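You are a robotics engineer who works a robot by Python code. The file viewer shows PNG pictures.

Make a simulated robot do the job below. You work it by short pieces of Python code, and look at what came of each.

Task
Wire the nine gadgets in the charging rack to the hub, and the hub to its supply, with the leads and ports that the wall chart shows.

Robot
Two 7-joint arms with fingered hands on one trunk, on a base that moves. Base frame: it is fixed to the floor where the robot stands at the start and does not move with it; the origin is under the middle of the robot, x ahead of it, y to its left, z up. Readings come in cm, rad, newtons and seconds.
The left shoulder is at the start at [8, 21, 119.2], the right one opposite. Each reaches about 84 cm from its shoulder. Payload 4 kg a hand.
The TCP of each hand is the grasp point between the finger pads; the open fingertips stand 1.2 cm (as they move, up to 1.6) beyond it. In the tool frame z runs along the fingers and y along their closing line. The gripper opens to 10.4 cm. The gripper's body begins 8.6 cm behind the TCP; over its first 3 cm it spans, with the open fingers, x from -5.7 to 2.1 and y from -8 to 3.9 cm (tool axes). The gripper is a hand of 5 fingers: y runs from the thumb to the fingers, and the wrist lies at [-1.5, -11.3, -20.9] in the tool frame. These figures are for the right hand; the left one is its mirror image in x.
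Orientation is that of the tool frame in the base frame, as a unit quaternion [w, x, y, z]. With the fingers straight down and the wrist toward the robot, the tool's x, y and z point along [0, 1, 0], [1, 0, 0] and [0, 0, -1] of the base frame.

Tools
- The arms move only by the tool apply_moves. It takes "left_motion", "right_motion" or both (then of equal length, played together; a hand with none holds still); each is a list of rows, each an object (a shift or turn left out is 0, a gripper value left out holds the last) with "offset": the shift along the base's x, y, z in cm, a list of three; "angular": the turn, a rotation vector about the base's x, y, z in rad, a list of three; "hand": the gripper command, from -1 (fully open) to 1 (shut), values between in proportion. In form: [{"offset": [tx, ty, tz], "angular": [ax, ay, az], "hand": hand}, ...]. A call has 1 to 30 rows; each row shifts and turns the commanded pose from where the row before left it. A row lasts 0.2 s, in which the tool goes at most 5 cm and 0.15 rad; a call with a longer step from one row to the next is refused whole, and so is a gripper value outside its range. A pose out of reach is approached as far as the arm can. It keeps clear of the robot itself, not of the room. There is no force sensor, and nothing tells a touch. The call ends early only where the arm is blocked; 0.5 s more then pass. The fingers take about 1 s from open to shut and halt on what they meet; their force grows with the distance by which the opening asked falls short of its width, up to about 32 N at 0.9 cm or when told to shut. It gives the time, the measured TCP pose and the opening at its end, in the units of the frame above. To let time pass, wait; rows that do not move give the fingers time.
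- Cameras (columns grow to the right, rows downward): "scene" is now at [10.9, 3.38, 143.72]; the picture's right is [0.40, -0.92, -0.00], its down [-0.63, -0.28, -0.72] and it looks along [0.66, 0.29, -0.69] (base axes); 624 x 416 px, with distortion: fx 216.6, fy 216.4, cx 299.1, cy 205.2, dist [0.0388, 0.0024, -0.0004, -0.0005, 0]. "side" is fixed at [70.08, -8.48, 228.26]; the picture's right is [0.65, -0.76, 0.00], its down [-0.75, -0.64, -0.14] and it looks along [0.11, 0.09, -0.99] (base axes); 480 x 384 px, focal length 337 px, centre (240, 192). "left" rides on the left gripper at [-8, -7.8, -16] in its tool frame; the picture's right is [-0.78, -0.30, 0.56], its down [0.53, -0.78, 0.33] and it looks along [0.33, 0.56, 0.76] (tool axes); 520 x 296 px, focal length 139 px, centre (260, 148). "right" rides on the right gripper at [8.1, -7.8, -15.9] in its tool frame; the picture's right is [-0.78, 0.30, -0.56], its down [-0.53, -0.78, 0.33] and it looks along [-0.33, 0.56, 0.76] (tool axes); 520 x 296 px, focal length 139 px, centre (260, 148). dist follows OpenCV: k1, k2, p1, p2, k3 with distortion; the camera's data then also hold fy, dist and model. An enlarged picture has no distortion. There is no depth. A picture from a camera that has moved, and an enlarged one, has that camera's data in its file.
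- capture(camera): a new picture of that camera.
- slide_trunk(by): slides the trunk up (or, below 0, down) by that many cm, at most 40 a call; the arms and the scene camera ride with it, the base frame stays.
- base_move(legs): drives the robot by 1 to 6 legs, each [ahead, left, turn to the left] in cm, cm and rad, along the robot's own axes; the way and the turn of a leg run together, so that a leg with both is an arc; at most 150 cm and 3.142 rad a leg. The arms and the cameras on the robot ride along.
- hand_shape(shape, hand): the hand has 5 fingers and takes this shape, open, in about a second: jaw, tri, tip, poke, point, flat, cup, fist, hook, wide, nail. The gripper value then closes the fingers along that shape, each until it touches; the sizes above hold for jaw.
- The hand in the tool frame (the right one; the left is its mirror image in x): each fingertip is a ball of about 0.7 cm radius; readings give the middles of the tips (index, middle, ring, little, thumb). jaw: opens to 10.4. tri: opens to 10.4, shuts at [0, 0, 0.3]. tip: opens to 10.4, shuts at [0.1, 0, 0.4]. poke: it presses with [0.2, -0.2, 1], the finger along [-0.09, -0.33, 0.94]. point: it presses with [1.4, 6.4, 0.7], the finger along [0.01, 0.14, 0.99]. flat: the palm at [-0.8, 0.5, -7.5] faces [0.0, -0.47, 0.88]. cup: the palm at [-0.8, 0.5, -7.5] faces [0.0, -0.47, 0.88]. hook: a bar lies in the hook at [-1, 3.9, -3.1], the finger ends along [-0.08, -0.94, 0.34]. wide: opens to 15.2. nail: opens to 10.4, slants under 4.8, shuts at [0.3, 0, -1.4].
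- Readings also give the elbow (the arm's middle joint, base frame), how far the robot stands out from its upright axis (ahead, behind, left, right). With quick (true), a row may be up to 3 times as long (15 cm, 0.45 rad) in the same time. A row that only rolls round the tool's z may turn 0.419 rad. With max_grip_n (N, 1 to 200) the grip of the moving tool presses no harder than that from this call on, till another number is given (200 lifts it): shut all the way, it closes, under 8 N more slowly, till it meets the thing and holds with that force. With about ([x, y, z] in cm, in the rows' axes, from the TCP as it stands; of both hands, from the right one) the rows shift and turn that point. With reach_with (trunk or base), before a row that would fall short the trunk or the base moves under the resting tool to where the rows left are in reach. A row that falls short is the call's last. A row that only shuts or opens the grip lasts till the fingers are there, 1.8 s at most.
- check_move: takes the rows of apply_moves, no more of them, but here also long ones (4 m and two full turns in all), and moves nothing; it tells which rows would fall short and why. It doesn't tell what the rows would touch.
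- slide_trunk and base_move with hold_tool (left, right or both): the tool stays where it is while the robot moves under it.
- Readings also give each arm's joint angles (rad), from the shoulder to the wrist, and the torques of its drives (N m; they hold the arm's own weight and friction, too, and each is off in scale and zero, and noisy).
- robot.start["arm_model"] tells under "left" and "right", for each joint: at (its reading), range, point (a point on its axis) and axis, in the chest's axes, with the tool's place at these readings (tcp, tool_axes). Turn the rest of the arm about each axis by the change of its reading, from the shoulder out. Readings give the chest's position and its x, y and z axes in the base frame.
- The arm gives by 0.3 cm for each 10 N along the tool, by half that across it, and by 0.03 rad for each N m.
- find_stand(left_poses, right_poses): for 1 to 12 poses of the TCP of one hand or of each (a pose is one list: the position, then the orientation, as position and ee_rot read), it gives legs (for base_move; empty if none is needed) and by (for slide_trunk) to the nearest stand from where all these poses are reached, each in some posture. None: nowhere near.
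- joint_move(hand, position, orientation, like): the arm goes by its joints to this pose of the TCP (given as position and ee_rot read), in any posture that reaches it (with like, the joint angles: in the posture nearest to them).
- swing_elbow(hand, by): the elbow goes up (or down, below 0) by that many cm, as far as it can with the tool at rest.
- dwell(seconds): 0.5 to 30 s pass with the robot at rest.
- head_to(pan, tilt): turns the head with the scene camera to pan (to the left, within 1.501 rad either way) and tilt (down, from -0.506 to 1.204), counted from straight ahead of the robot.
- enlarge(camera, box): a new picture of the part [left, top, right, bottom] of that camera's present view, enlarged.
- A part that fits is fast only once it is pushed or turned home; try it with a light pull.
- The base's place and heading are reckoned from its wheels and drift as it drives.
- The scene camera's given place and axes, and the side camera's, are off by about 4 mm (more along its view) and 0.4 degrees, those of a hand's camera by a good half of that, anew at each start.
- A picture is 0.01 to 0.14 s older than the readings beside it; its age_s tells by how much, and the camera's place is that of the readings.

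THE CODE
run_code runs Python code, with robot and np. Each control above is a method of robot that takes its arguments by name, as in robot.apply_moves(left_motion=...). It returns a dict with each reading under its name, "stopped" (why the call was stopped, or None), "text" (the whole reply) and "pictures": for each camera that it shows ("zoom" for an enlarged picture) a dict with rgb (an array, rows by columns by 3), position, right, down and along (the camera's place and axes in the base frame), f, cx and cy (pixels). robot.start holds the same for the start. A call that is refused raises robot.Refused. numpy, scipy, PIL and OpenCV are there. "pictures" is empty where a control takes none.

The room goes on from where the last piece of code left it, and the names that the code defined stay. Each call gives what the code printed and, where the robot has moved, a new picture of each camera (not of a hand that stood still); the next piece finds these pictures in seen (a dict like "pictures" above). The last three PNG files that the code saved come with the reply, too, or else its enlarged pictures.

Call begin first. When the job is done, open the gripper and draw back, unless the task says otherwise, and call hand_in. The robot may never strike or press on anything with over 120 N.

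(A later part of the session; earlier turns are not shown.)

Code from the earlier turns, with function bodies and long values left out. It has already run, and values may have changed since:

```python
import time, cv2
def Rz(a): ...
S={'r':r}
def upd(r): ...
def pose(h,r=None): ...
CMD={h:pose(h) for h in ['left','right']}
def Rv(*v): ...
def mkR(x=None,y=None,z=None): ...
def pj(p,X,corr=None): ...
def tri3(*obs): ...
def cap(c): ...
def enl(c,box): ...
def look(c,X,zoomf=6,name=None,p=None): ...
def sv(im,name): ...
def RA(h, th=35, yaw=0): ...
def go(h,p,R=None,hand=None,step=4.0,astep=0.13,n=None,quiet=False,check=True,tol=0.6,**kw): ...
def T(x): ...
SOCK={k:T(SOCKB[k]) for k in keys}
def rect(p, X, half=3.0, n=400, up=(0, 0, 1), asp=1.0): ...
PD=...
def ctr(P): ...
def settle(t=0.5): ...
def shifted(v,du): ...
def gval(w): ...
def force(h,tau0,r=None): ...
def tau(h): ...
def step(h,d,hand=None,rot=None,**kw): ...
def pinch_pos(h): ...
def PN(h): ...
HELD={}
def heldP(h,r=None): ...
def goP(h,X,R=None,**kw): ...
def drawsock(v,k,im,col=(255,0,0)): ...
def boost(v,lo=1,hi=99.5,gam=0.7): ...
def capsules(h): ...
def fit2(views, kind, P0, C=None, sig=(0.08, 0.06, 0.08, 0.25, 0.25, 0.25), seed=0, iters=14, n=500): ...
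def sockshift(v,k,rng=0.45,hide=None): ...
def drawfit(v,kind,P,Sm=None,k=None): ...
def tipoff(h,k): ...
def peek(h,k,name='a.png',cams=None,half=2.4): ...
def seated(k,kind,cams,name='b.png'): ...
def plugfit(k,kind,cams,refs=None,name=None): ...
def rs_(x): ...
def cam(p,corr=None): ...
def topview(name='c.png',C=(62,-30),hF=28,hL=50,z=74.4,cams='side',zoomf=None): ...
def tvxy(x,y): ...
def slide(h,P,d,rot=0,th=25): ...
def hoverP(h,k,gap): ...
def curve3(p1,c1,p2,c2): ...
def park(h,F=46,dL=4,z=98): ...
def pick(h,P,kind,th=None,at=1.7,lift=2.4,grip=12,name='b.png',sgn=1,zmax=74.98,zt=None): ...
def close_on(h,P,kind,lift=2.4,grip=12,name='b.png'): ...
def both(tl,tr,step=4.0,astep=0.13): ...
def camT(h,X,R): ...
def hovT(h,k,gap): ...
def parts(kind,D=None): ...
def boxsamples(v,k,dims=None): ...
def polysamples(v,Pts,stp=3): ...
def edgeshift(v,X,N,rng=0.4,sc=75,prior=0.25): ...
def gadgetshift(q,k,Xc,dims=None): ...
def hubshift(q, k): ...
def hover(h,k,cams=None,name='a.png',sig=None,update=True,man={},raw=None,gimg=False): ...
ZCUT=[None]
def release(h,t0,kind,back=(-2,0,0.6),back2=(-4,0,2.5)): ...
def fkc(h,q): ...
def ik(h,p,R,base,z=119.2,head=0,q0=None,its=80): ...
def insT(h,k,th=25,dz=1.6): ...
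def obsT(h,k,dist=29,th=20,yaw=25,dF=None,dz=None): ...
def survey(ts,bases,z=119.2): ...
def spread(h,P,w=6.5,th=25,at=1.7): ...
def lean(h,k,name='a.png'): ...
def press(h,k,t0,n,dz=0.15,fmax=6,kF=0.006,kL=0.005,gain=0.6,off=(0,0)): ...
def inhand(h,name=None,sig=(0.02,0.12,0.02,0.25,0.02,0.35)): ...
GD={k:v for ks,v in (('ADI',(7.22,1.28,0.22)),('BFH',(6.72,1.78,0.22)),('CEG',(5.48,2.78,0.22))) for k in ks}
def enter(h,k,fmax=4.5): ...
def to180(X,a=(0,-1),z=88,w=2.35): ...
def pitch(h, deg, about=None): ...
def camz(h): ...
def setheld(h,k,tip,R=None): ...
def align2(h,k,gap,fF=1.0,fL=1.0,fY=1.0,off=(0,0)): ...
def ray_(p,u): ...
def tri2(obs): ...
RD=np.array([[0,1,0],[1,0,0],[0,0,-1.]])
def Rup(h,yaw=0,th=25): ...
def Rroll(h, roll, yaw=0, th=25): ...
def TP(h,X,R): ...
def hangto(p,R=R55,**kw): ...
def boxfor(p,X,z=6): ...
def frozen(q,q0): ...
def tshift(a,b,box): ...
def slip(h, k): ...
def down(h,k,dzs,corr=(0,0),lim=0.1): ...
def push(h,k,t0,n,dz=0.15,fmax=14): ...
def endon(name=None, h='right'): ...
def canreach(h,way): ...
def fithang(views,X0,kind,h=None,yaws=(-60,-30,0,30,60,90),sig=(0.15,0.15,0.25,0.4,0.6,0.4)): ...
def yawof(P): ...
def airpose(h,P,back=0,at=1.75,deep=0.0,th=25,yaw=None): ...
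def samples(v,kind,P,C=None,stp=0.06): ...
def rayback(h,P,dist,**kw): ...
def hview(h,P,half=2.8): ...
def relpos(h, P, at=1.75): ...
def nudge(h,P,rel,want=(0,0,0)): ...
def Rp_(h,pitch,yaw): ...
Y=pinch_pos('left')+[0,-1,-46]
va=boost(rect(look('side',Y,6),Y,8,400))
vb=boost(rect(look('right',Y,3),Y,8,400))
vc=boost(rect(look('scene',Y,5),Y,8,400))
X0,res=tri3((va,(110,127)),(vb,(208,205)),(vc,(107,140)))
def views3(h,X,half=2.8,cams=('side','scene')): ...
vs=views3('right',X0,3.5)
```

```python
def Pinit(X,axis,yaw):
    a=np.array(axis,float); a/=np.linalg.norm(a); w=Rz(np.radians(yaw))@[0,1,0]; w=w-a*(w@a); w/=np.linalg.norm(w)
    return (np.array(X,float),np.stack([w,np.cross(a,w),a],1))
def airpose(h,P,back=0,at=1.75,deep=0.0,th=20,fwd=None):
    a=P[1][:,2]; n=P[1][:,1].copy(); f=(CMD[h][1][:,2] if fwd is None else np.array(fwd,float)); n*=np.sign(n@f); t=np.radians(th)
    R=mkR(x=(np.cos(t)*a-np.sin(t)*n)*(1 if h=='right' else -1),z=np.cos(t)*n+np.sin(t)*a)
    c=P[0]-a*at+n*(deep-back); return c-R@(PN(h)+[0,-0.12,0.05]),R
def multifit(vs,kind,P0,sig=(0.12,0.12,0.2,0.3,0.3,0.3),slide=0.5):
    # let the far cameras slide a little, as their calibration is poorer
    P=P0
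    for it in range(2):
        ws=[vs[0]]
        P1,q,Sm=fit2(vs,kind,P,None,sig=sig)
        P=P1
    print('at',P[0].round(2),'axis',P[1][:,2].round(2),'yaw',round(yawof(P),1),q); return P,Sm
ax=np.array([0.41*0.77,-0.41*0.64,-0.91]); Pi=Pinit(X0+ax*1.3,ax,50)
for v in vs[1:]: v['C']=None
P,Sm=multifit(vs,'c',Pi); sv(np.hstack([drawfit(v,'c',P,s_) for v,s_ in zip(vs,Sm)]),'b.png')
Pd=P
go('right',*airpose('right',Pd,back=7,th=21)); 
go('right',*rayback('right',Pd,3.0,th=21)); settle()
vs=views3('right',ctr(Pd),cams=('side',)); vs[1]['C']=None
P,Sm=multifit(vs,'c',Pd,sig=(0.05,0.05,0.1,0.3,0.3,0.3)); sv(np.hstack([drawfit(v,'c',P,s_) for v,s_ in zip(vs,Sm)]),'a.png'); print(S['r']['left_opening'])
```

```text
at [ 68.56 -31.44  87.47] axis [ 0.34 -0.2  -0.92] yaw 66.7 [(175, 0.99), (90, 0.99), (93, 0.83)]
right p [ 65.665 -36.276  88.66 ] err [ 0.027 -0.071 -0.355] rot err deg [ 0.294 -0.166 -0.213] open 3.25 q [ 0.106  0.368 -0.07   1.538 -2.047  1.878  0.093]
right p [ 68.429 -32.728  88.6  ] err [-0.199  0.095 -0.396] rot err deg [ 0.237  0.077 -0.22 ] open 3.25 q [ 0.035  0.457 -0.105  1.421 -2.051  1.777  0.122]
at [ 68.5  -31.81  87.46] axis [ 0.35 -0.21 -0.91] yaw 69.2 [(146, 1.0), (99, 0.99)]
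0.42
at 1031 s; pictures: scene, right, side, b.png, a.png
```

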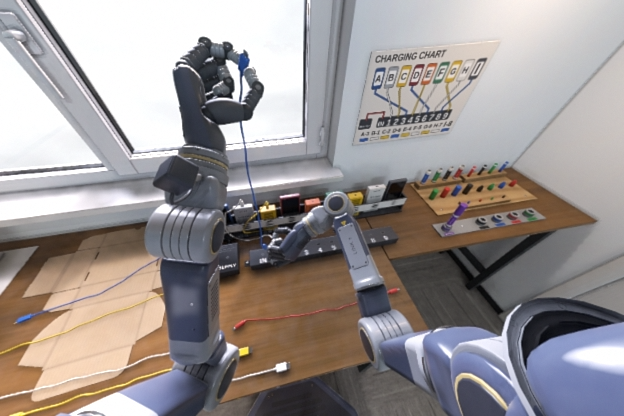

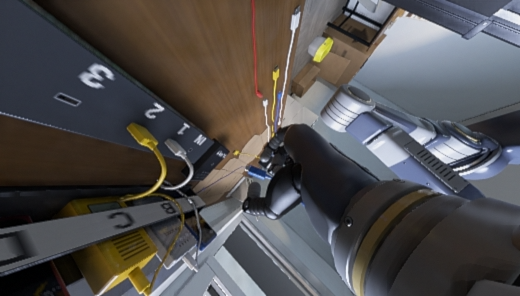

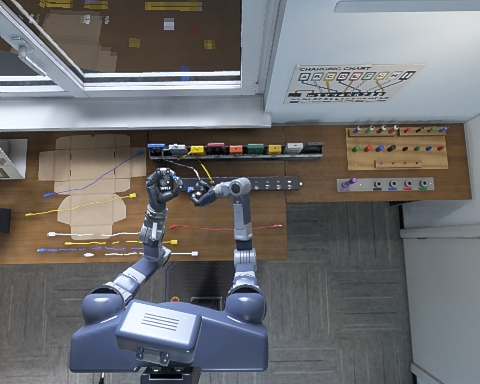

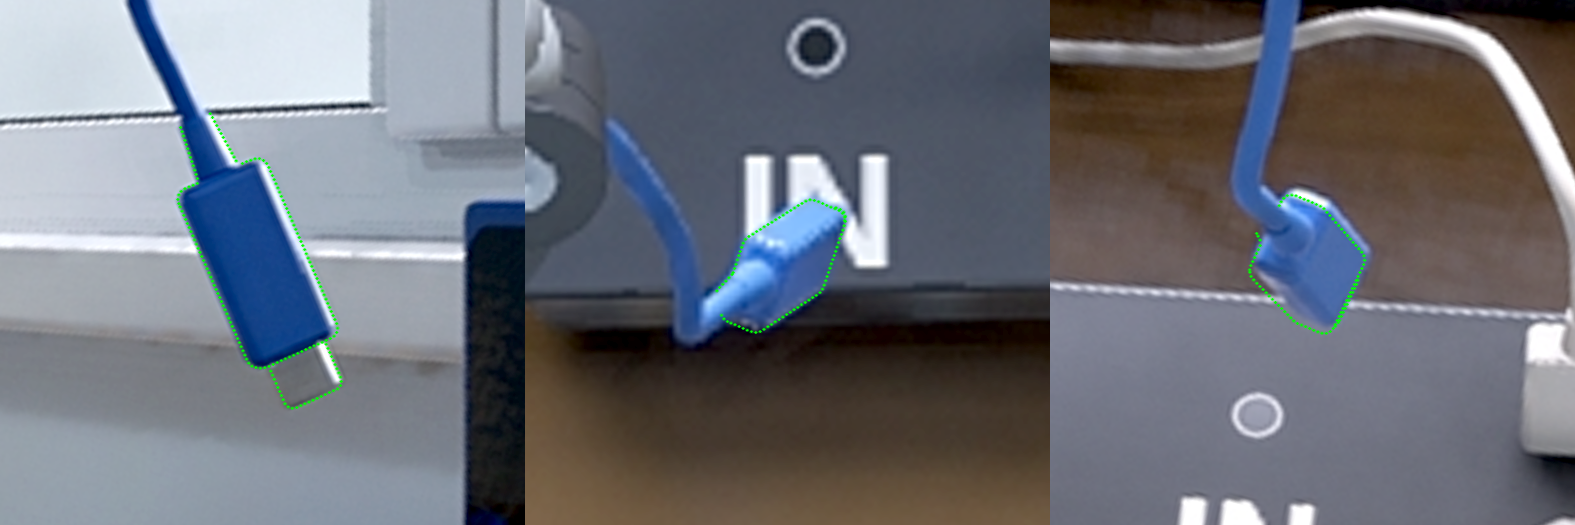

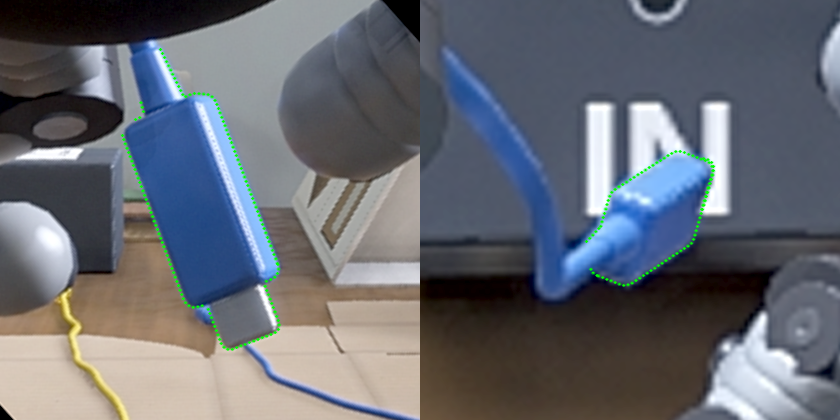

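```python
Pd=P
go('right',*airpose('right',Pd,back=2.0,th=21),hand=gval(2.6),quiet=True,step=1.5)
go('right',*airpose('right',Pd,back=0,th=21),quiet=True,step=1.0); settle()
def aircheck(h,P0,kind='c',name='a.png',side=True):
    v=hview(h,P0); v['C']=None
    P,q,Sm=fit2([v],kind,P0,None,sig=(0.04,0.04,0.08,0.4,0.5,0.4)); rel=relpos(h,P); print('own fit',q,'rel',rel.round(2))
    X=pinch_pos(h); ims=[drawfit(v,kind,P,Sm[0])]
    if side:
        w=boost(rect(look('side',X,6),X,3.5,420)); im=w['rgb'].copy(); p,R=pose(h); f=np.array(S['r'][h+'_fingertips'])
        for Z in (p+R@f[0],p+R@f[4],P[0]-P[1][:,2]*1.75):
            u=pj(w,Z); cv2.drawMarker(im,(int(u[0]),int(u[1])),(0,255,0),cv2.MARKER_CROSS,10,1)
        ims.append(im)
    sv(np.hstack(ims),name); return P,rel
P,rel=aircheck('right',Pd)
```

```text
own fit [(174, 0.99)] rel [-0.03 -0.34  0.24]
at 1033 s; pictures: scene, right, side, a.png
```

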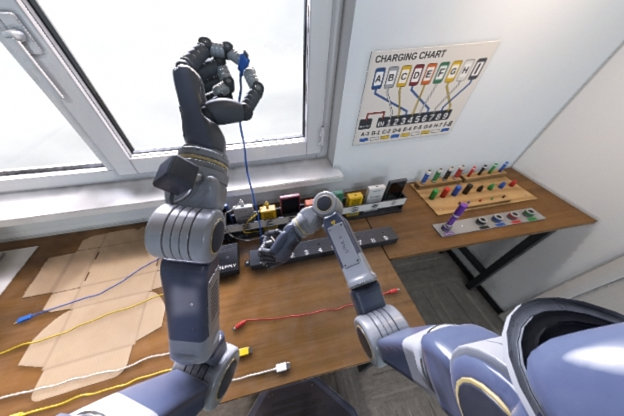

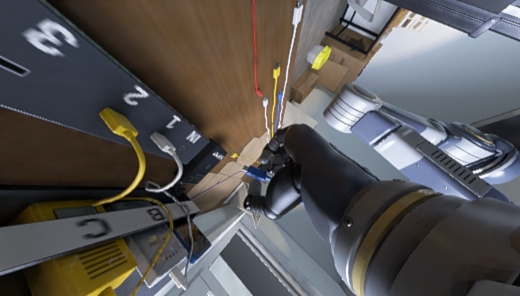

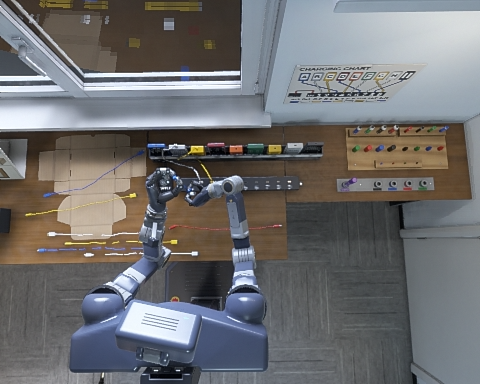

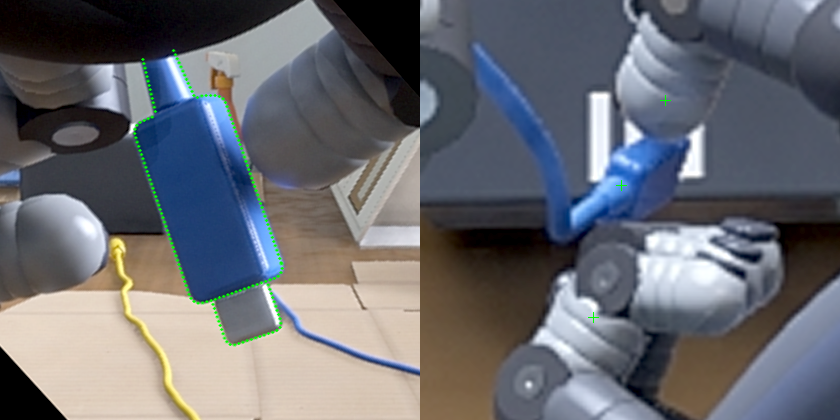

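```python
nudge('right',P,[0,-0.22,0.0])
step('right',[0,0,0],hand=1.0,max_grip_n=3); print(S['r']['right_opening'])
p,R_=pose('right'); HELD['right']=dict(kind='c',P=(R_.T@(P[0]-p),R_.T@P[1]))
step('right',[0,0,0],hand=1.0,max_grip_n=9); upd(robot.dwell(seconds=0.5))
inhand('right',sig=(0.05,0.1,0.1,0.25,0.2,0.25)); P,rel=aircheck('right',heldP('right')); print(S['r']['right_opening'],S['r']['left_opening'])
inhand('left','b.png',sig=(0.05,0.1,0.1,0.25,0.2,0.25)); print(relpos('left',heldP('left')))
```

```text
0.94
inhand [(102, 0.94)] [-0.278 -0.04  -0.039]
own fit [(159, 0.88)] rel [-0.37  0.05  0.08]
0.6 0.44
inhand [(101, 1.0)] [-0.23   0.136 -0.211]
[-0.189  0.367  0.03 ]
at 1039 s; pictures: scene, right, side, a.png, b.png
```

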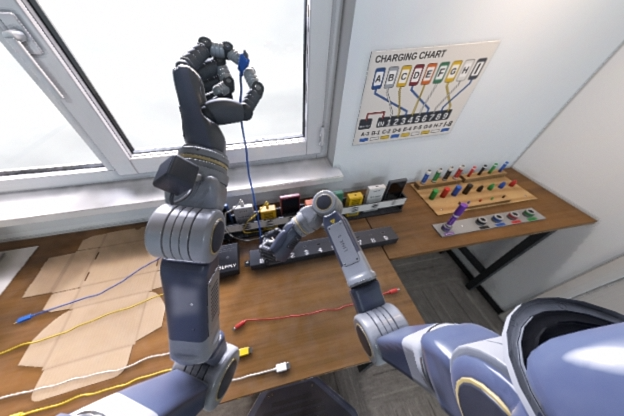

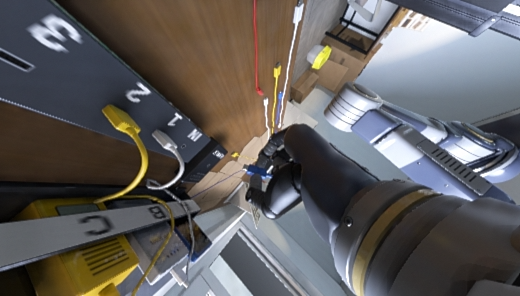

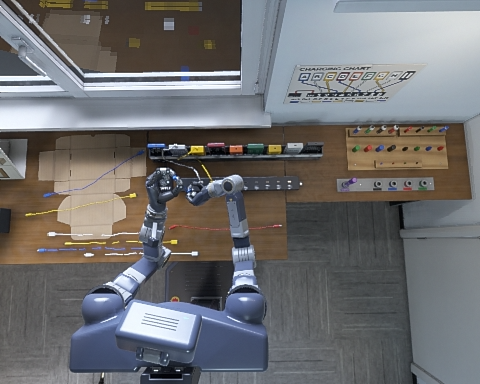

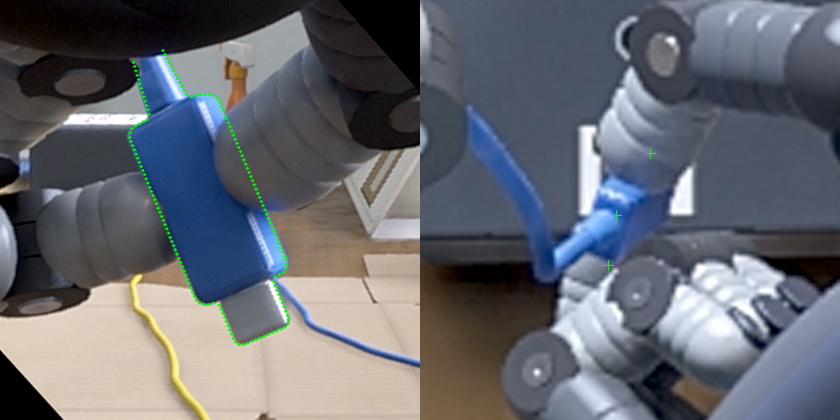

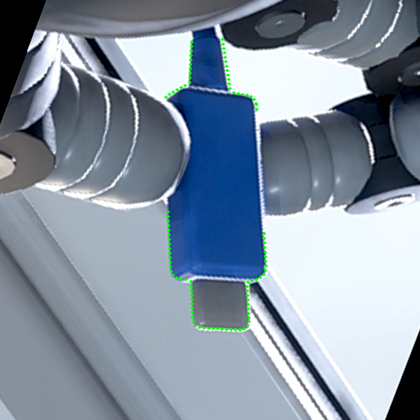

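```python
both(TP('left',[66,-22,121],Rroll('left',120,-35,20)),TP('right',[67,-38,91],RA('right',21,35)),step=3.5)
both(TP('left',[67,-14,108],Rroll('left',65,-30,20)),TP('right',[70,-44,88],RA('right',21,5)),step=3.5)
both(TP('left',[69,-16,97],Rroll('left',10,-25,20)),TP('right',[72.8,-45,84],RA('right',21,0)),step=3.5)
settle(); inhand('right',sig=(0.05,0.1,0.1,0.25,0.2,0.25))
both(obsT('left','3',dF=-9,dist=29,dz=11.5), hovT('right','3',1.2)); settle()
print(S['r']['left_opening'])
r=hover('right','3',sig=(0.08,0.08,0.12,0.25,0.25,0.25))
```

```text
left p [ 67.188 -22.61  120.93 ] err [ 0.154  0.419 -0.215] rot err deg [ 0.364 -0.633  0.077] open 0.4 q [ 1.34   0.562 -1.595  2.063  0.628  0.326  0.642]
right p [ 68.168 -37.038  90.37 ] err [-0.006  0.14  -0.316] rot err deg [ 0.014  0.211 -0.132] open 0.59 q [ 0.075  0.187  0.04   1.665 -1.902  1.511  0.543]
left p [ 68.176 -14.97  107.77 ] err [ 0.062 -0.024 -0.108] rot err deg [ 0.351 -0.289 -0.265] open 0.42 q [ 1.443  1.073 -1.772  1.609  0.134  1.023  0.592]
right p [ 71.625 -43.725  87.43 ] err [ 0.198  0.15  -0.256] rot err deg [-0.088 -0.186 -0.067] open 0.61 q [ 0.063 -0.033  0.051  1.777 -2.044  0.993  0.641]
left p [ 70.288 -16.517  96.72 ] err [0.006 0.136 0.005] rot err deg [ 0.826 -0.07  -0.259] open 0.42 q [ 1.368  1.236 -1.866  1.689 -0.374  0.698  0.187]
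right p [ 74.211 -44.633  83.45 ] err [-0.022  0.367 -0.236] rot err deg [0.078 0.085 0.018] open 0.6 q [ 0.052  0.002  0.038  1.614 -2.007  0.845  0.565]
inhand [(104, 0.88)] [-0.083  0.071 -0.041]
left p [ 76.83  -30.336  90.63 ] err [ 0.018  0.253 -0.163] rot err deg [0.651 0.112 0.16 ] open 0.42 q [ 0.831  1.143 -1.854  1.503 -0.476  0.288  0.175]
right p [ 74.553 -44.707  80.28 ] err [ 0.201  0.273 -0.234] rot err deg [ 0.163  0.122 -0.105] open 0.54 q [ 0.052  0.002  0.038  1.51  -1.918  0.803  0.433]
0.42
  right ref score 0.76 shift cm [-0.153  0.037]
  left ref score 0.94 shift cm [-0.046  0.014]
  fit [(104, 0.97), (36, 0.69)] moved [-0.179  0.005 -0.111] opening 0.54
tip-sock [-0.016 -0.073  1.112]  lean of tip F -2.6 L -4.3 yaw -2.8
at 1050 s; pictures: scene, right, left, side, a.png
```

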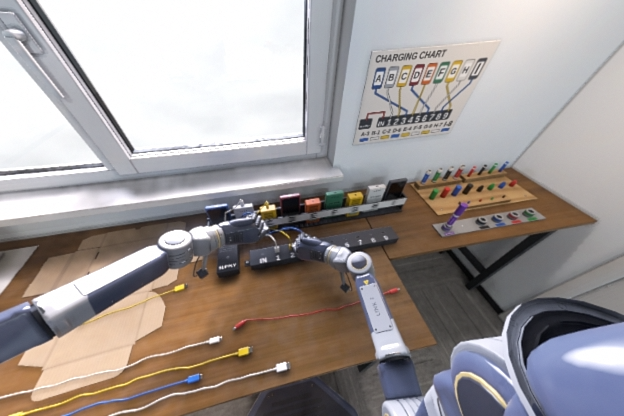

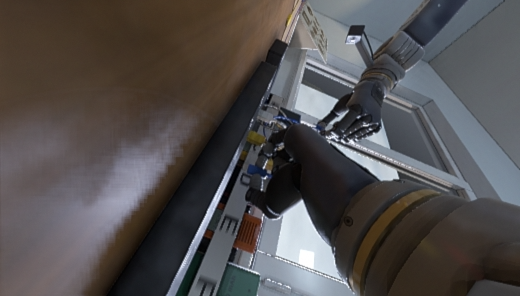

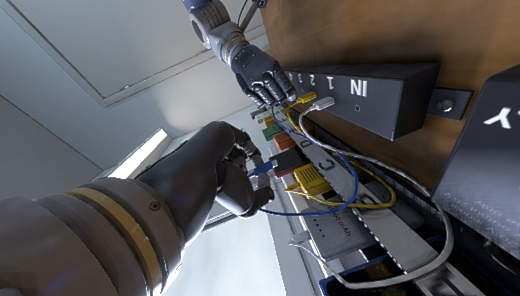

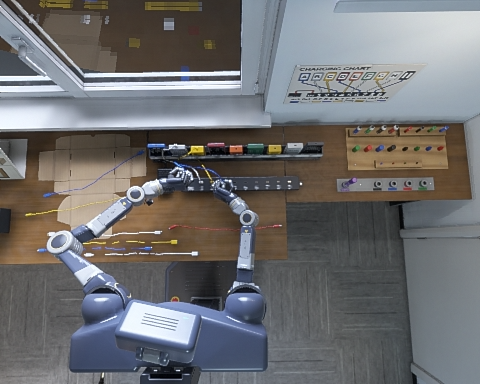

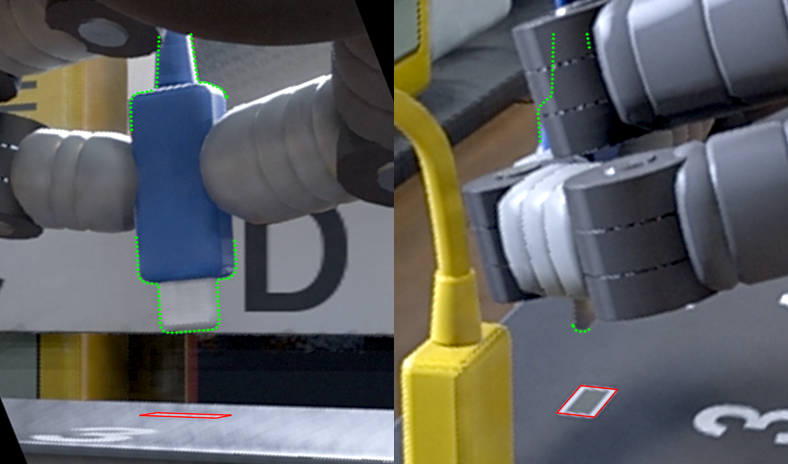

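```python
go('left',*obsT('left','3',dF=-9,dist=29,dz=6.5,th=8),quiet=True)
align2('right','3',0.6,fF=0.0)
r=hover('right','3',sig=(0.06,0.05,0.1,0.15,0.15,0.15),raw='b.png')
```

```text
right ref score 0.62 shift cm [0.156 0.16 ]
  left ref score 0.77 shift cm [0.154 0.039]
  fit [(105, 0.94), (76, 0.8)] moved [0.058 0.304 0.16 ] opening 0.54
tip-sock [-0.071  0.197  0.705]  lean of tip F -2.6 L 2.7 yaw 2.9
at 1052 s; pictures: scene, right, left, side, a.png, b.png
```

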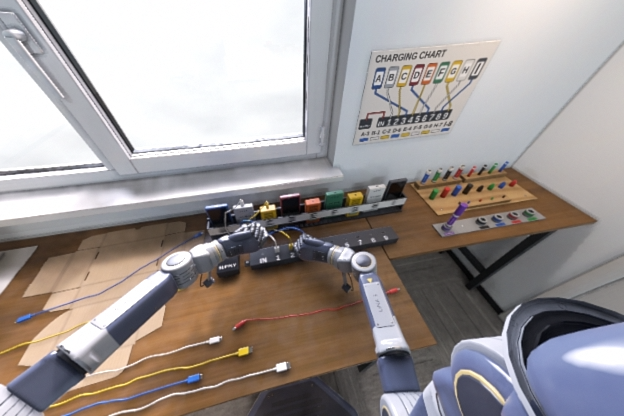

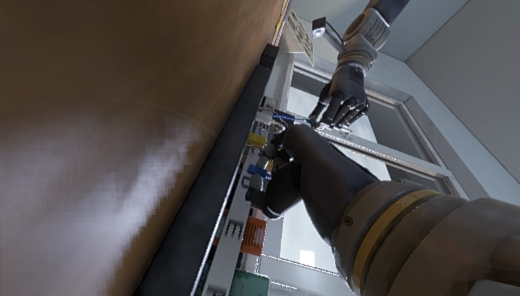

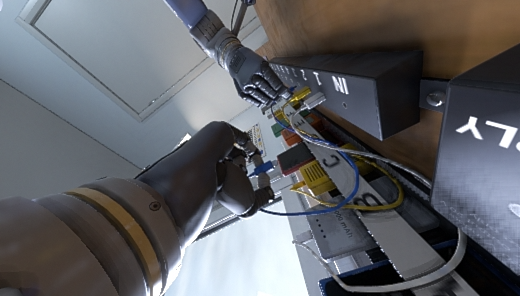

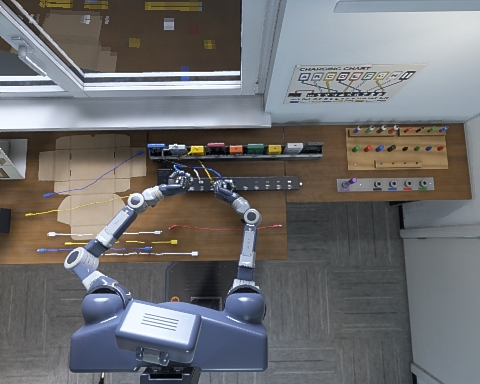

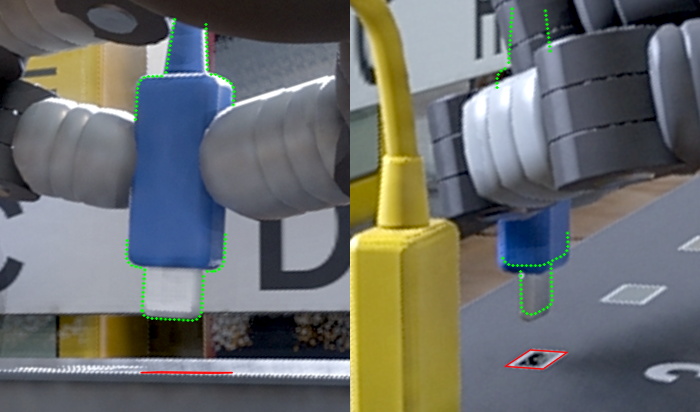

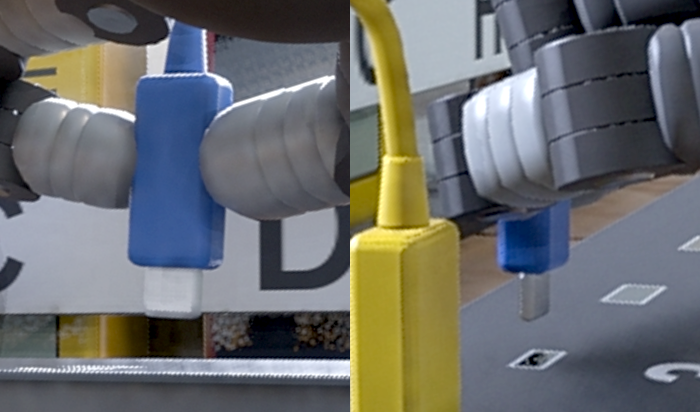

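```python
SEAT={'1':'a','2':'a'}
def nbshift(h,kn,show_=False):
    kind=SEAT[kn]; Pn=(SOCK[kn]+[0,0,0.05],RD); X=SOCK[kn]+[0,0,1.3]; z0=ZCUT[0]; ZCUT[0]=SOCK[kn][2]+0.25
    v=boost(rect(look(h,X,6),X,2.2,330,asp=0.7)); Sm=samples(v,kind,Pn,capsules(h)); ZCUT[0]=z0
    Xs=Pn[0]+Sm[0]@Pn[1].T; m=Xs[:,2]<SOCK[kn][2]+2.9
    d,s=edgeshift(v,Xs[m],Sm[1][m],rng=0.5,prior=0.5); S['nbim']=drawfit(shifted(v,d),kind,Pn,(Sm[0][m],)); print('  neighbour shift',(d/75).round(3),round(s,2),m.sum()); return d
d=nbshift('right','2'); sv(S['nbim'],'b.png')
r=hover('right','3',sig=(0.06,0.05,0.1,0.2,0.15,0.2),man={'right':d})
```

```text
  neighbour shift [0.101 0.053] 1.0 78
  right ref score 1 shift cm [0.101 0.053]
  left ref score 0.76 shift cm [0.153 0.043]
  fit [(105, 0.92), (81, 0.91)] moved [ 0.034 -0.051 -0.105] opening 0.54
tip-sock [-0.019  0.143  0.599]  lean of tip F -1.1 L 2.5 yaw -0.0
at 1052 s; pictures: b.png, a.png
```

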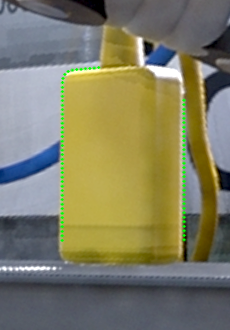

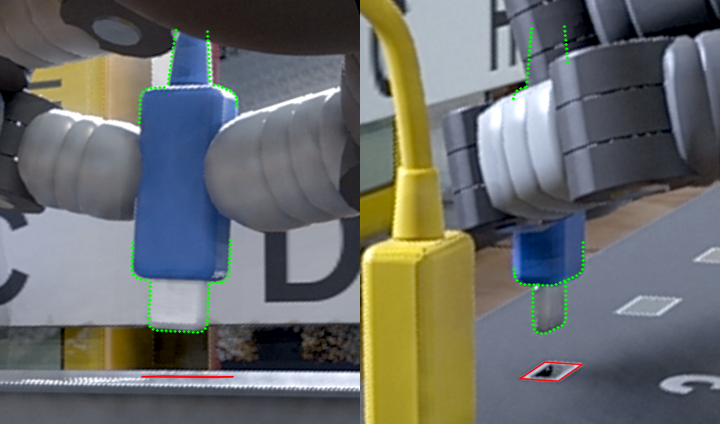

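```python
align2('right','3',0.3,fF=0.0,fL=0.8)
d=nbshift('right','2')
r=hover('right','3',sig=(0.05,0.04,0.06,0.15,0.12,0.15),man={'right':d}); print(camz('right'),S['r']['left_opening'])
```

```text
neighbour shift [0.016 0.067] 1.0 65
  right ref score 1 shift cm [0.016 0.067]
  left ref score 0.76 shift cm [0.158 0.039]
  fit [(108, 0.97), (80, 0.95)] moved [-0.036  0.073 -0.087] opening 0.54
tip-sock [-0.01   0.031  0.295]  lean of tip F -0.6 L 1.6 yaw 0.7
[ 57.047 -53.46   77.349] 0.42
at 1054 s; pictures: scene, side, a.png
```

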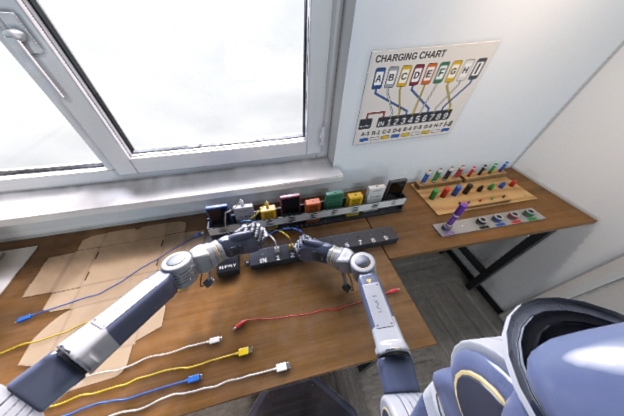

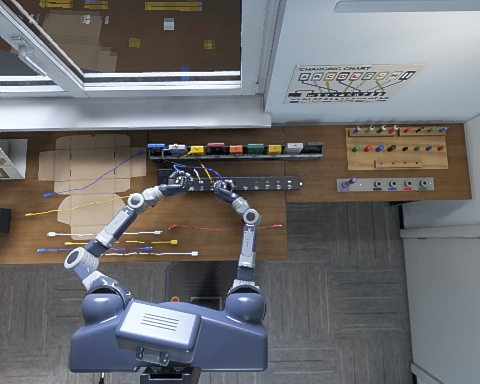

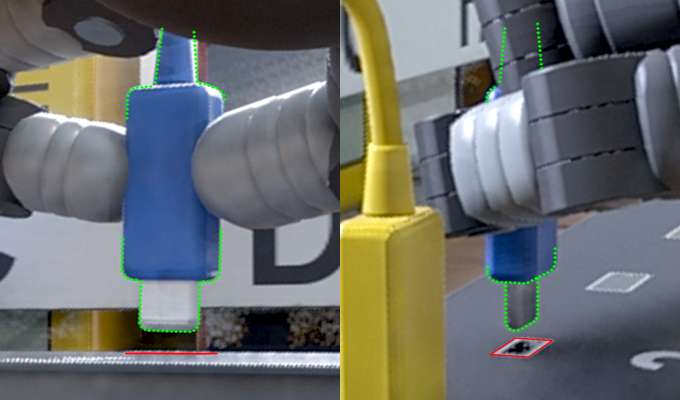

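```python
def tracker(h,k):
    o='left' if h=='right' else 'right'; kind=HELD[h]['kind']; P=S['P']; v0=S['vs'][1]
    X=SOCK[k]+[0,0,1.2]; p=cap(o); box=boxfor(p,X); q0=enl(o,box)
    ZCUT[0]=None; base=rect(q0,X,2.6,390,asp=0.85); Sm=samples(base,kind,P,capsules(h)); Xs=P[0]+Sm[0]@P[1].T
    m=(Sm[0][:,2]<0.03)&(Sm[0][:,2]>-0.9); Xs=Xs[m]; N=Sm[1][m]
    d0,s=edgeshift(boost(base),Xs,N,rng=0.4,prior=0.5); tip0=P[0][2]+P[1][2,2]*PD[kind]['l']-SOCK[k][2]
    el=np.arcsin(abs((X-cam(base)[0])[2])/np.linalg.norm(X-cam(base)[0])); st={'d':np.zeros(2)}
    def f():
        v=shifted(boost(rect(frozen(enl(o,box),q0),X,2.6,390,asp=0.85)),d0+st['d']); d,s=edgeshift(v,Xs,N,rng=0.33,prior=0.4); st['d']=st['d']+d
        return tip0-st['d'][1]/75/np.cos(el), st['d'][0]/75, s
    return f
def drivein(h,k,t0,trk,dzs,fmax=13,corr=(0,0),stall=0.45):
    z0=trk()[0]; tot=0
    for i,dz in enumerate(dzs):
        step(h,[corr[0],corr[1],-dz] if i==0 else [0,0,-dz]); tot+=dz; z,x,s=trk(); f=force(h,t0)
        print(f'  cmd -{tot:.2f} seen z {z:.2f} x {x:.2f} ({s:.2f}) read {tipoff(h,k).round(2)} f {f.round(1)} open',S['r'][h+'_opening'])
        if f[2]>fmax or S['r'][h+'_opening']<0.15: break
        if stall and tot-(z0-z)>stall: break
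    peek(h,k); return z,f
step('right',[0,0,0],hand=1.0,max_grip_n=16)
trk=tracker('right','3'); t0=tau('right')
drivein('right','3',t0,trk,[0.3,0.15,0.15,0.15,0.15],corr=(0,-0.03))
```

```text
cmd -0.30 seen z 0.03 x -0.04 (0.81) read [ 0.04  0.19 -0.09] f [-0.5 -0.3  0.6] open 0.51
  cmd -0.45 seen z -0.04 x -0.06 (0.84) read [-0.04  0.07  0.02] f [1.4 1.2 2.1] open 0.51
  cmd -0.60 seen z 0.16 x -0.02 (0.84) read [ 0.04  0.18 -0.13] f [0.6 0.9 3.4] open 0.51
at 1057 s; pictures: scene, right, side, a.png
```

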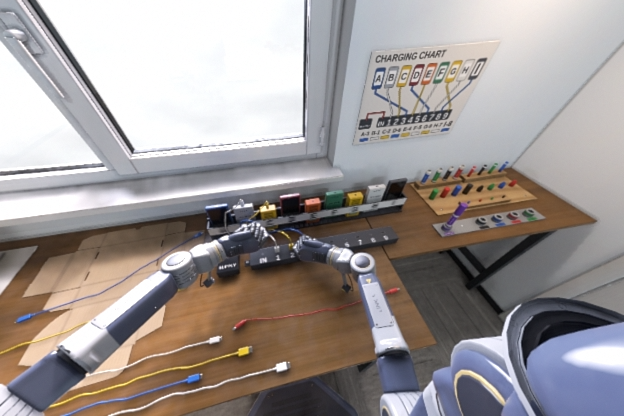

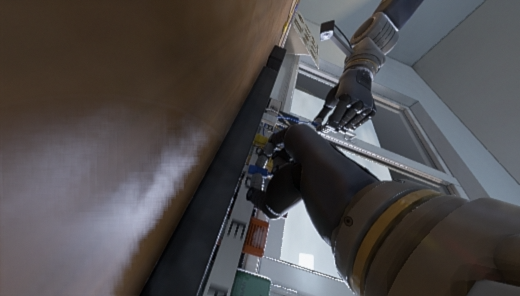

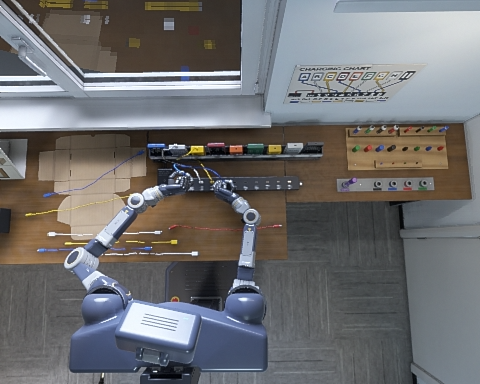

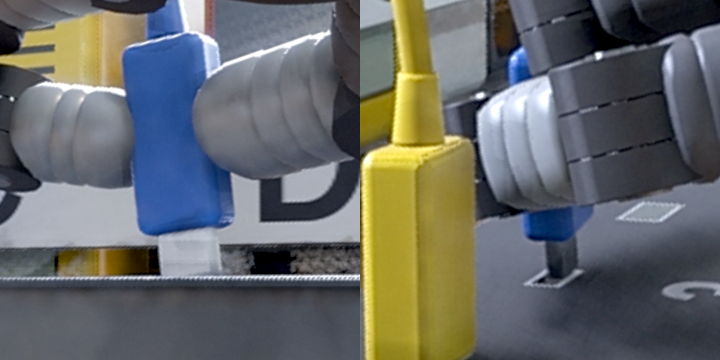

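```python
step('right',[0,0,0.7],n=2); settle()
d=nbshift('right','2')
r=hover('right','3',sig=(0.06,0.12,0.08,0.3,0.12,0.2),man={'right':d})
align2('right','3',0.3,fF=0.0,fL=1.0)
d=nbshift('right','2')
r=hover('right','3',sig=(0.05,0.05,0.06,0.15,0.12,0.15),man={'right':d}); print(camz('right'),S['r']['left_opening'])
```

```text
neighbour shift [-0.045 -0.013] 1.0 62
  right ref score 1 shift cm [-0.045 -0.013]
  left ref score 0.76 shift cm [ 0.252 -0.283]
  fit [(103, 0.97), (75, 0.67)] moved [ 0.034 -0.065  0.048] opening 0.54
tip-sock [-0.044  0.12   0.263]  lean of tip F -1.3 L 2.8 yaw -1.6
  neighbour shift [-0.053  0.013] 1.0 59
  right ref score 1 shift cm [-0.053  0.013]
  left ref score 0.79 shift cm [0.159 0.041]
  fit [(105, 0.93), (84, 0.85)] moved [-0.106  0.053 -0.032] opening 0.54
tip-sock [-0.091 -0.072  0.354]  lean of tip F -3.7 L -1.5 yaw -0.5
[ 57.29  -53.95   77.859] 0.47
at 1059 s; pictures: scene, right, side, a.png
```

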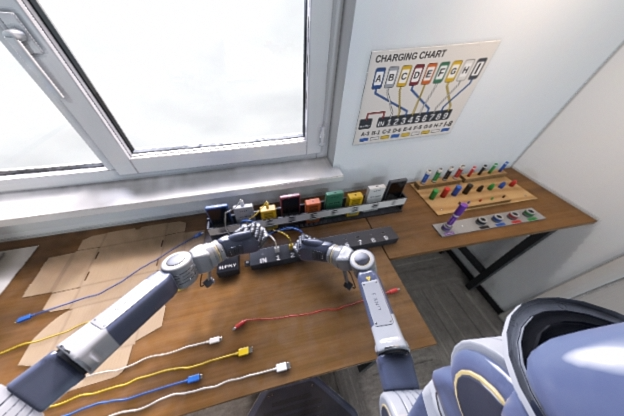

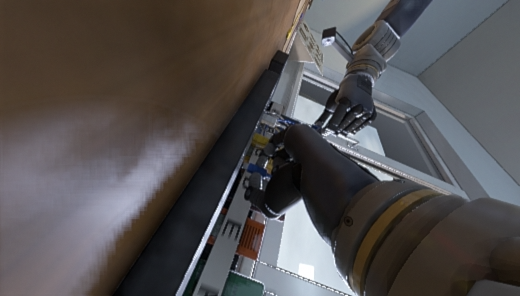

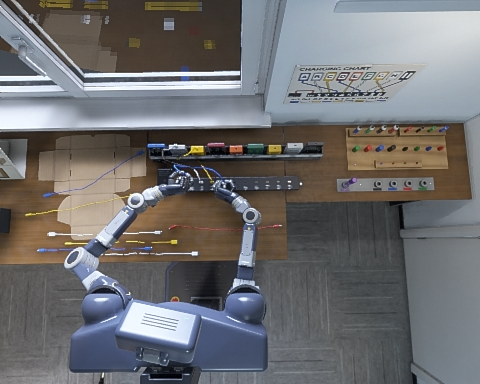

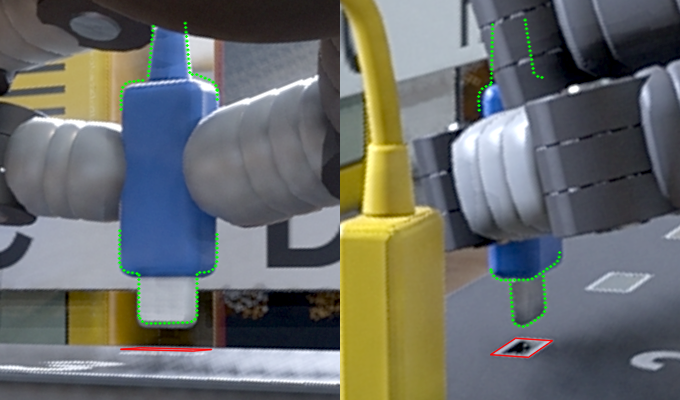

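```python
OBS={}
def tipxy(h,k,name='a.png',nb=None,relock=False):
    o='left' if h=='right' else 'right'; kind=HELD[h]['kind']; P=heldP(h); ZCUT[0]=SOCK[k][2]+0.02
    X=SOCK[k]+[0,0,0.9]; A=[];b=[];ims=[];zs=[];leans=[]
    tip=P[0]+P[1][:,2]*PD[kind]['l']
    for c in (h,o):
        v=boost(rect(look(c,X,6),X,2.2,330,asp=0.9))
        if c==o:
            key=(c,k,tuple(np.round(CMD[c][0],2)))
            if relock or key not in OBS:
                s,du=sockshift(v,k); OBS[key]=du; print('  observer lock',round(s,2),(du/75).round(3))
            du=OBS[key]
        elif nb: du=nbshift(h,nb)
        elif k in GD:
            s,du=gadgetshift(look(c,SOCK[k],5),k,SOCK[k]); print('  own lock',round(s,2),(du/75).round(3))
        else:
            s,du=sockshift(v,k,rng=0.25); print('  own lock',round(s,2),(du/75).round(3))
        v=shifted(v,du); Sm=samples(v,kind,P,capsules(h)); m=Sm[0][:,2]>-0.5
        Xs=P[0]+Sm[0][m]@P[1].T; d,s=edgeshift(v,Xs,Sm[1][m],rng=0.4,prior=0.4)
        mm=Sm[0][:,2]>0.1
        if mm.sum()>8:
            d2,s2=edgeshift(shifted(v,d),P[0]+Sm[0][mm]@P[1].T,Sm[1][mm],rng=0.06,prior=0.06); d=d+[d2[0],0]
        u=pj(v,tip)+d-pj(v,SOCK[k]); oc,Rc=cam(v); rt=T(np.array(v['position'])+np.array(v['right']))-T(np.array(v['position']))
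        A.append(rt[:2]); b.append(u[0]/75); zs.append((u[1]/75,T(np.array(v['position'])+np.array(v['down']))-T(np.array(v['position']))))
        im=drawfit(shifted(v,d),kind,P,(Sm[0][m],)); drawsock(v,k,im); ims.append(im); S['q'+c]=s
    e=np.linalg.solve(np.array(A),np.array(b)); z=[(u-dn[:2]@e)/dn[2] for u,dn in zs]; ZCUT[0]=None
    sv(np.hstack([cv2.resize(i,None,fx=1.3,fy=1.3,interpolation=cv2.INTER_CUBIC) for i in ims]),name)
    print(f'tip offset F {e[0]:.3f} L {e[1]:.3f} gap own {z[0]:.2f} obs {z[1]:.2f} match',round(S['q'+h],2),round(S['q'+o],2))
    out=np.array([e[0],e[1],z[1]]); p,R=pose(h); HELD[h]['P']=(R.T@(P[0]+SOCK[k]+out-tip-p),R.T@P[1]); S['P']=heldP(h)
    return out
e=tipxy('right','3',nb='2')
```

```text
  neighbour shift [-0.053  0.013] 1.0 59
  observer lock 0.79 [ 0.217 -0.383]
tip offset F -0.041 L -0.033 gap own 0.28 obs -0.07 match 1.0 1.0
at 1059 s; pictures: a.png
```

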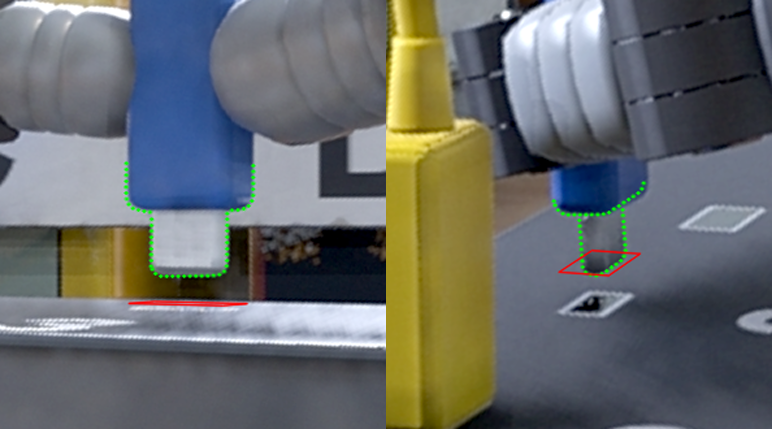

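```python
key=('left','3',tuple(np.round(CMD['left'][0],2))); OBS[key]=np.array([0.158,0.04])*75
p,R=pose('right'); Pw=heldP('right'); HELD['right']['P']=(R.T@(Pw[0]+[0,0,0.4]-p),HELD['right']['P'][1])
e=tipxy('right','3',nb='2')
```

```text
neighbour shift [-0.067 -0.013] 1.0 59
tip offset F -0.089 L -0.075 gap own 0.26 obs 0.35 match 1.0 1.0
at 1059 s; pictures: a.png
```

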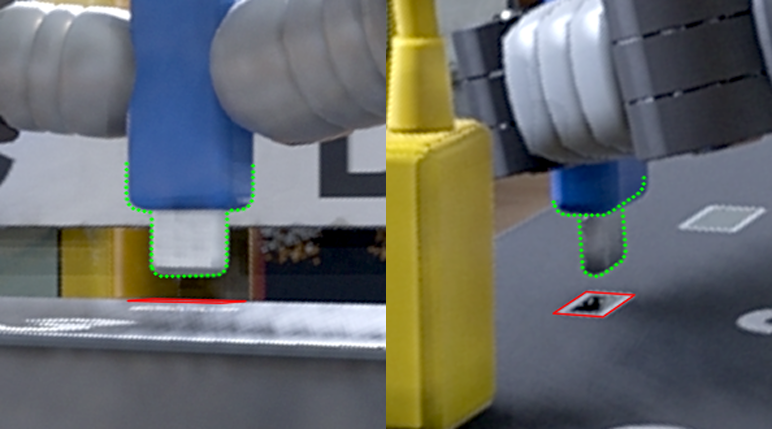

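```python
def servo(h,k,e,gaps=(0.18,0.08),nb=None,gain=0.9,tol=0.05,maxn=4):
    for i in range(maxn):
        g=gaps[min(i,len(gaps)-1)]
        if i>=len(gaps) and np.abs(e[:2]).max()<tol: break
        step(h,[-gain*e[0],-gain*e[1],g-e[2]]); e=tipxy(h,k,nb=nb)
    return e
e=servo('right','3',e,nb='2'); print(force('right',t0))
```

```text
neighbour shift [-0.107 -0.013] 1.0 52
tip offset F -0.004 L -0.003 gap own 0.14 obs 0.18 match 1.0 1.0
  neighbour shift [-0.101 -0.013] 1.0 52
tip offset F 0.025 L -0.033 gap own 0.15 obs 0.21 match 1.0 1.0
[-0.485 -0.024  0.264]
at 1061 s; pictures: scene, side, a.png
```

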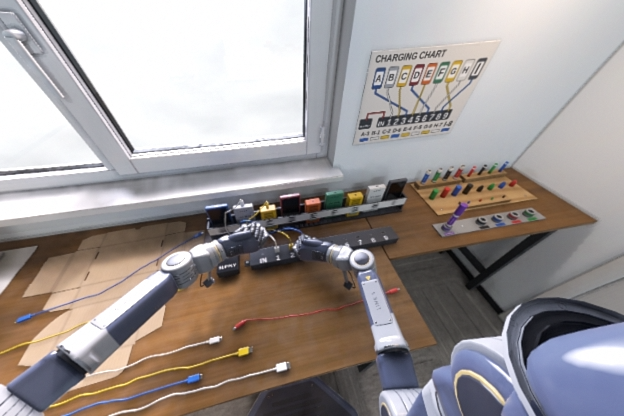

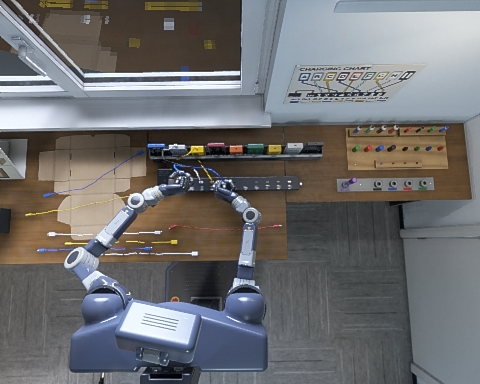

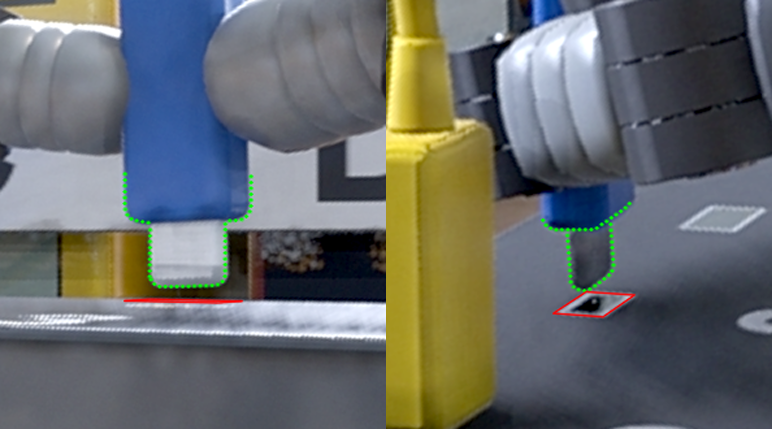

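```python
def goin(h,k,t0,dzs,nb=None,fmax=13,corr=(0,0),stall=0.4,z0=None):
    z0=tipoff(h,k)[2] if z0 is None else z0; tot=0
    for i,dz in enumerate(dzs):
        step(h,[corr[0],corr[1],-dz] if i==0 else [0,0,-dz]); tot+=dz; f=force(h,t0)
        print(f'cmd -{tot:.2f} f {f.round(1)} open',S['r'][h+'_opening'],end=' '); e=tipxy(h,k,nb=nb)
        if f[2]>fmax or S['r'][h+'_opening']<0.15 or (stall and tot-(z0-e[2])>stall): break
    peek(h,k,name='b.png'); return e,f
_nb=nbshift
def nbshift(h,kn):
    import io,contextlib
    with contextlib.redirect_stdout(io.StringIO()): return _nb(h,kn)
t0=tau('right')
e,f=goin('right','3',t0,[0.25,0.15,0.15,0.15,0.15],nb='2',corr=(-0.02,0.03))
```

```text
cmd -0.25 f [-0.3 -0.   2. ] open 0.51 tip offset F -0.035 L -0.046 gap own -0.05 obs 0.01 match 1.0 1.0
cmd -0.40 f [0.1 0.6 3.2] open 0.51 tip offset F -0.045 L -0.036 gap own -0.11 obs -0.10 match 1.0 1.0
cmd -0.55 f [0.2 0.8 3.6] open 0.51 tip offset F -0.034 L -0.042 gap own -0.15 obs -0.09 match 1.0 1.0
cmd -0.70 f [1.2 1.1 4.9] open 0.51 tip offset F -0.028 L -0.045 gap own -0.18 obs -0.08 match 1.0 1.0
at 1063 s; pictures: scene, right, side, a.png, b.png
```

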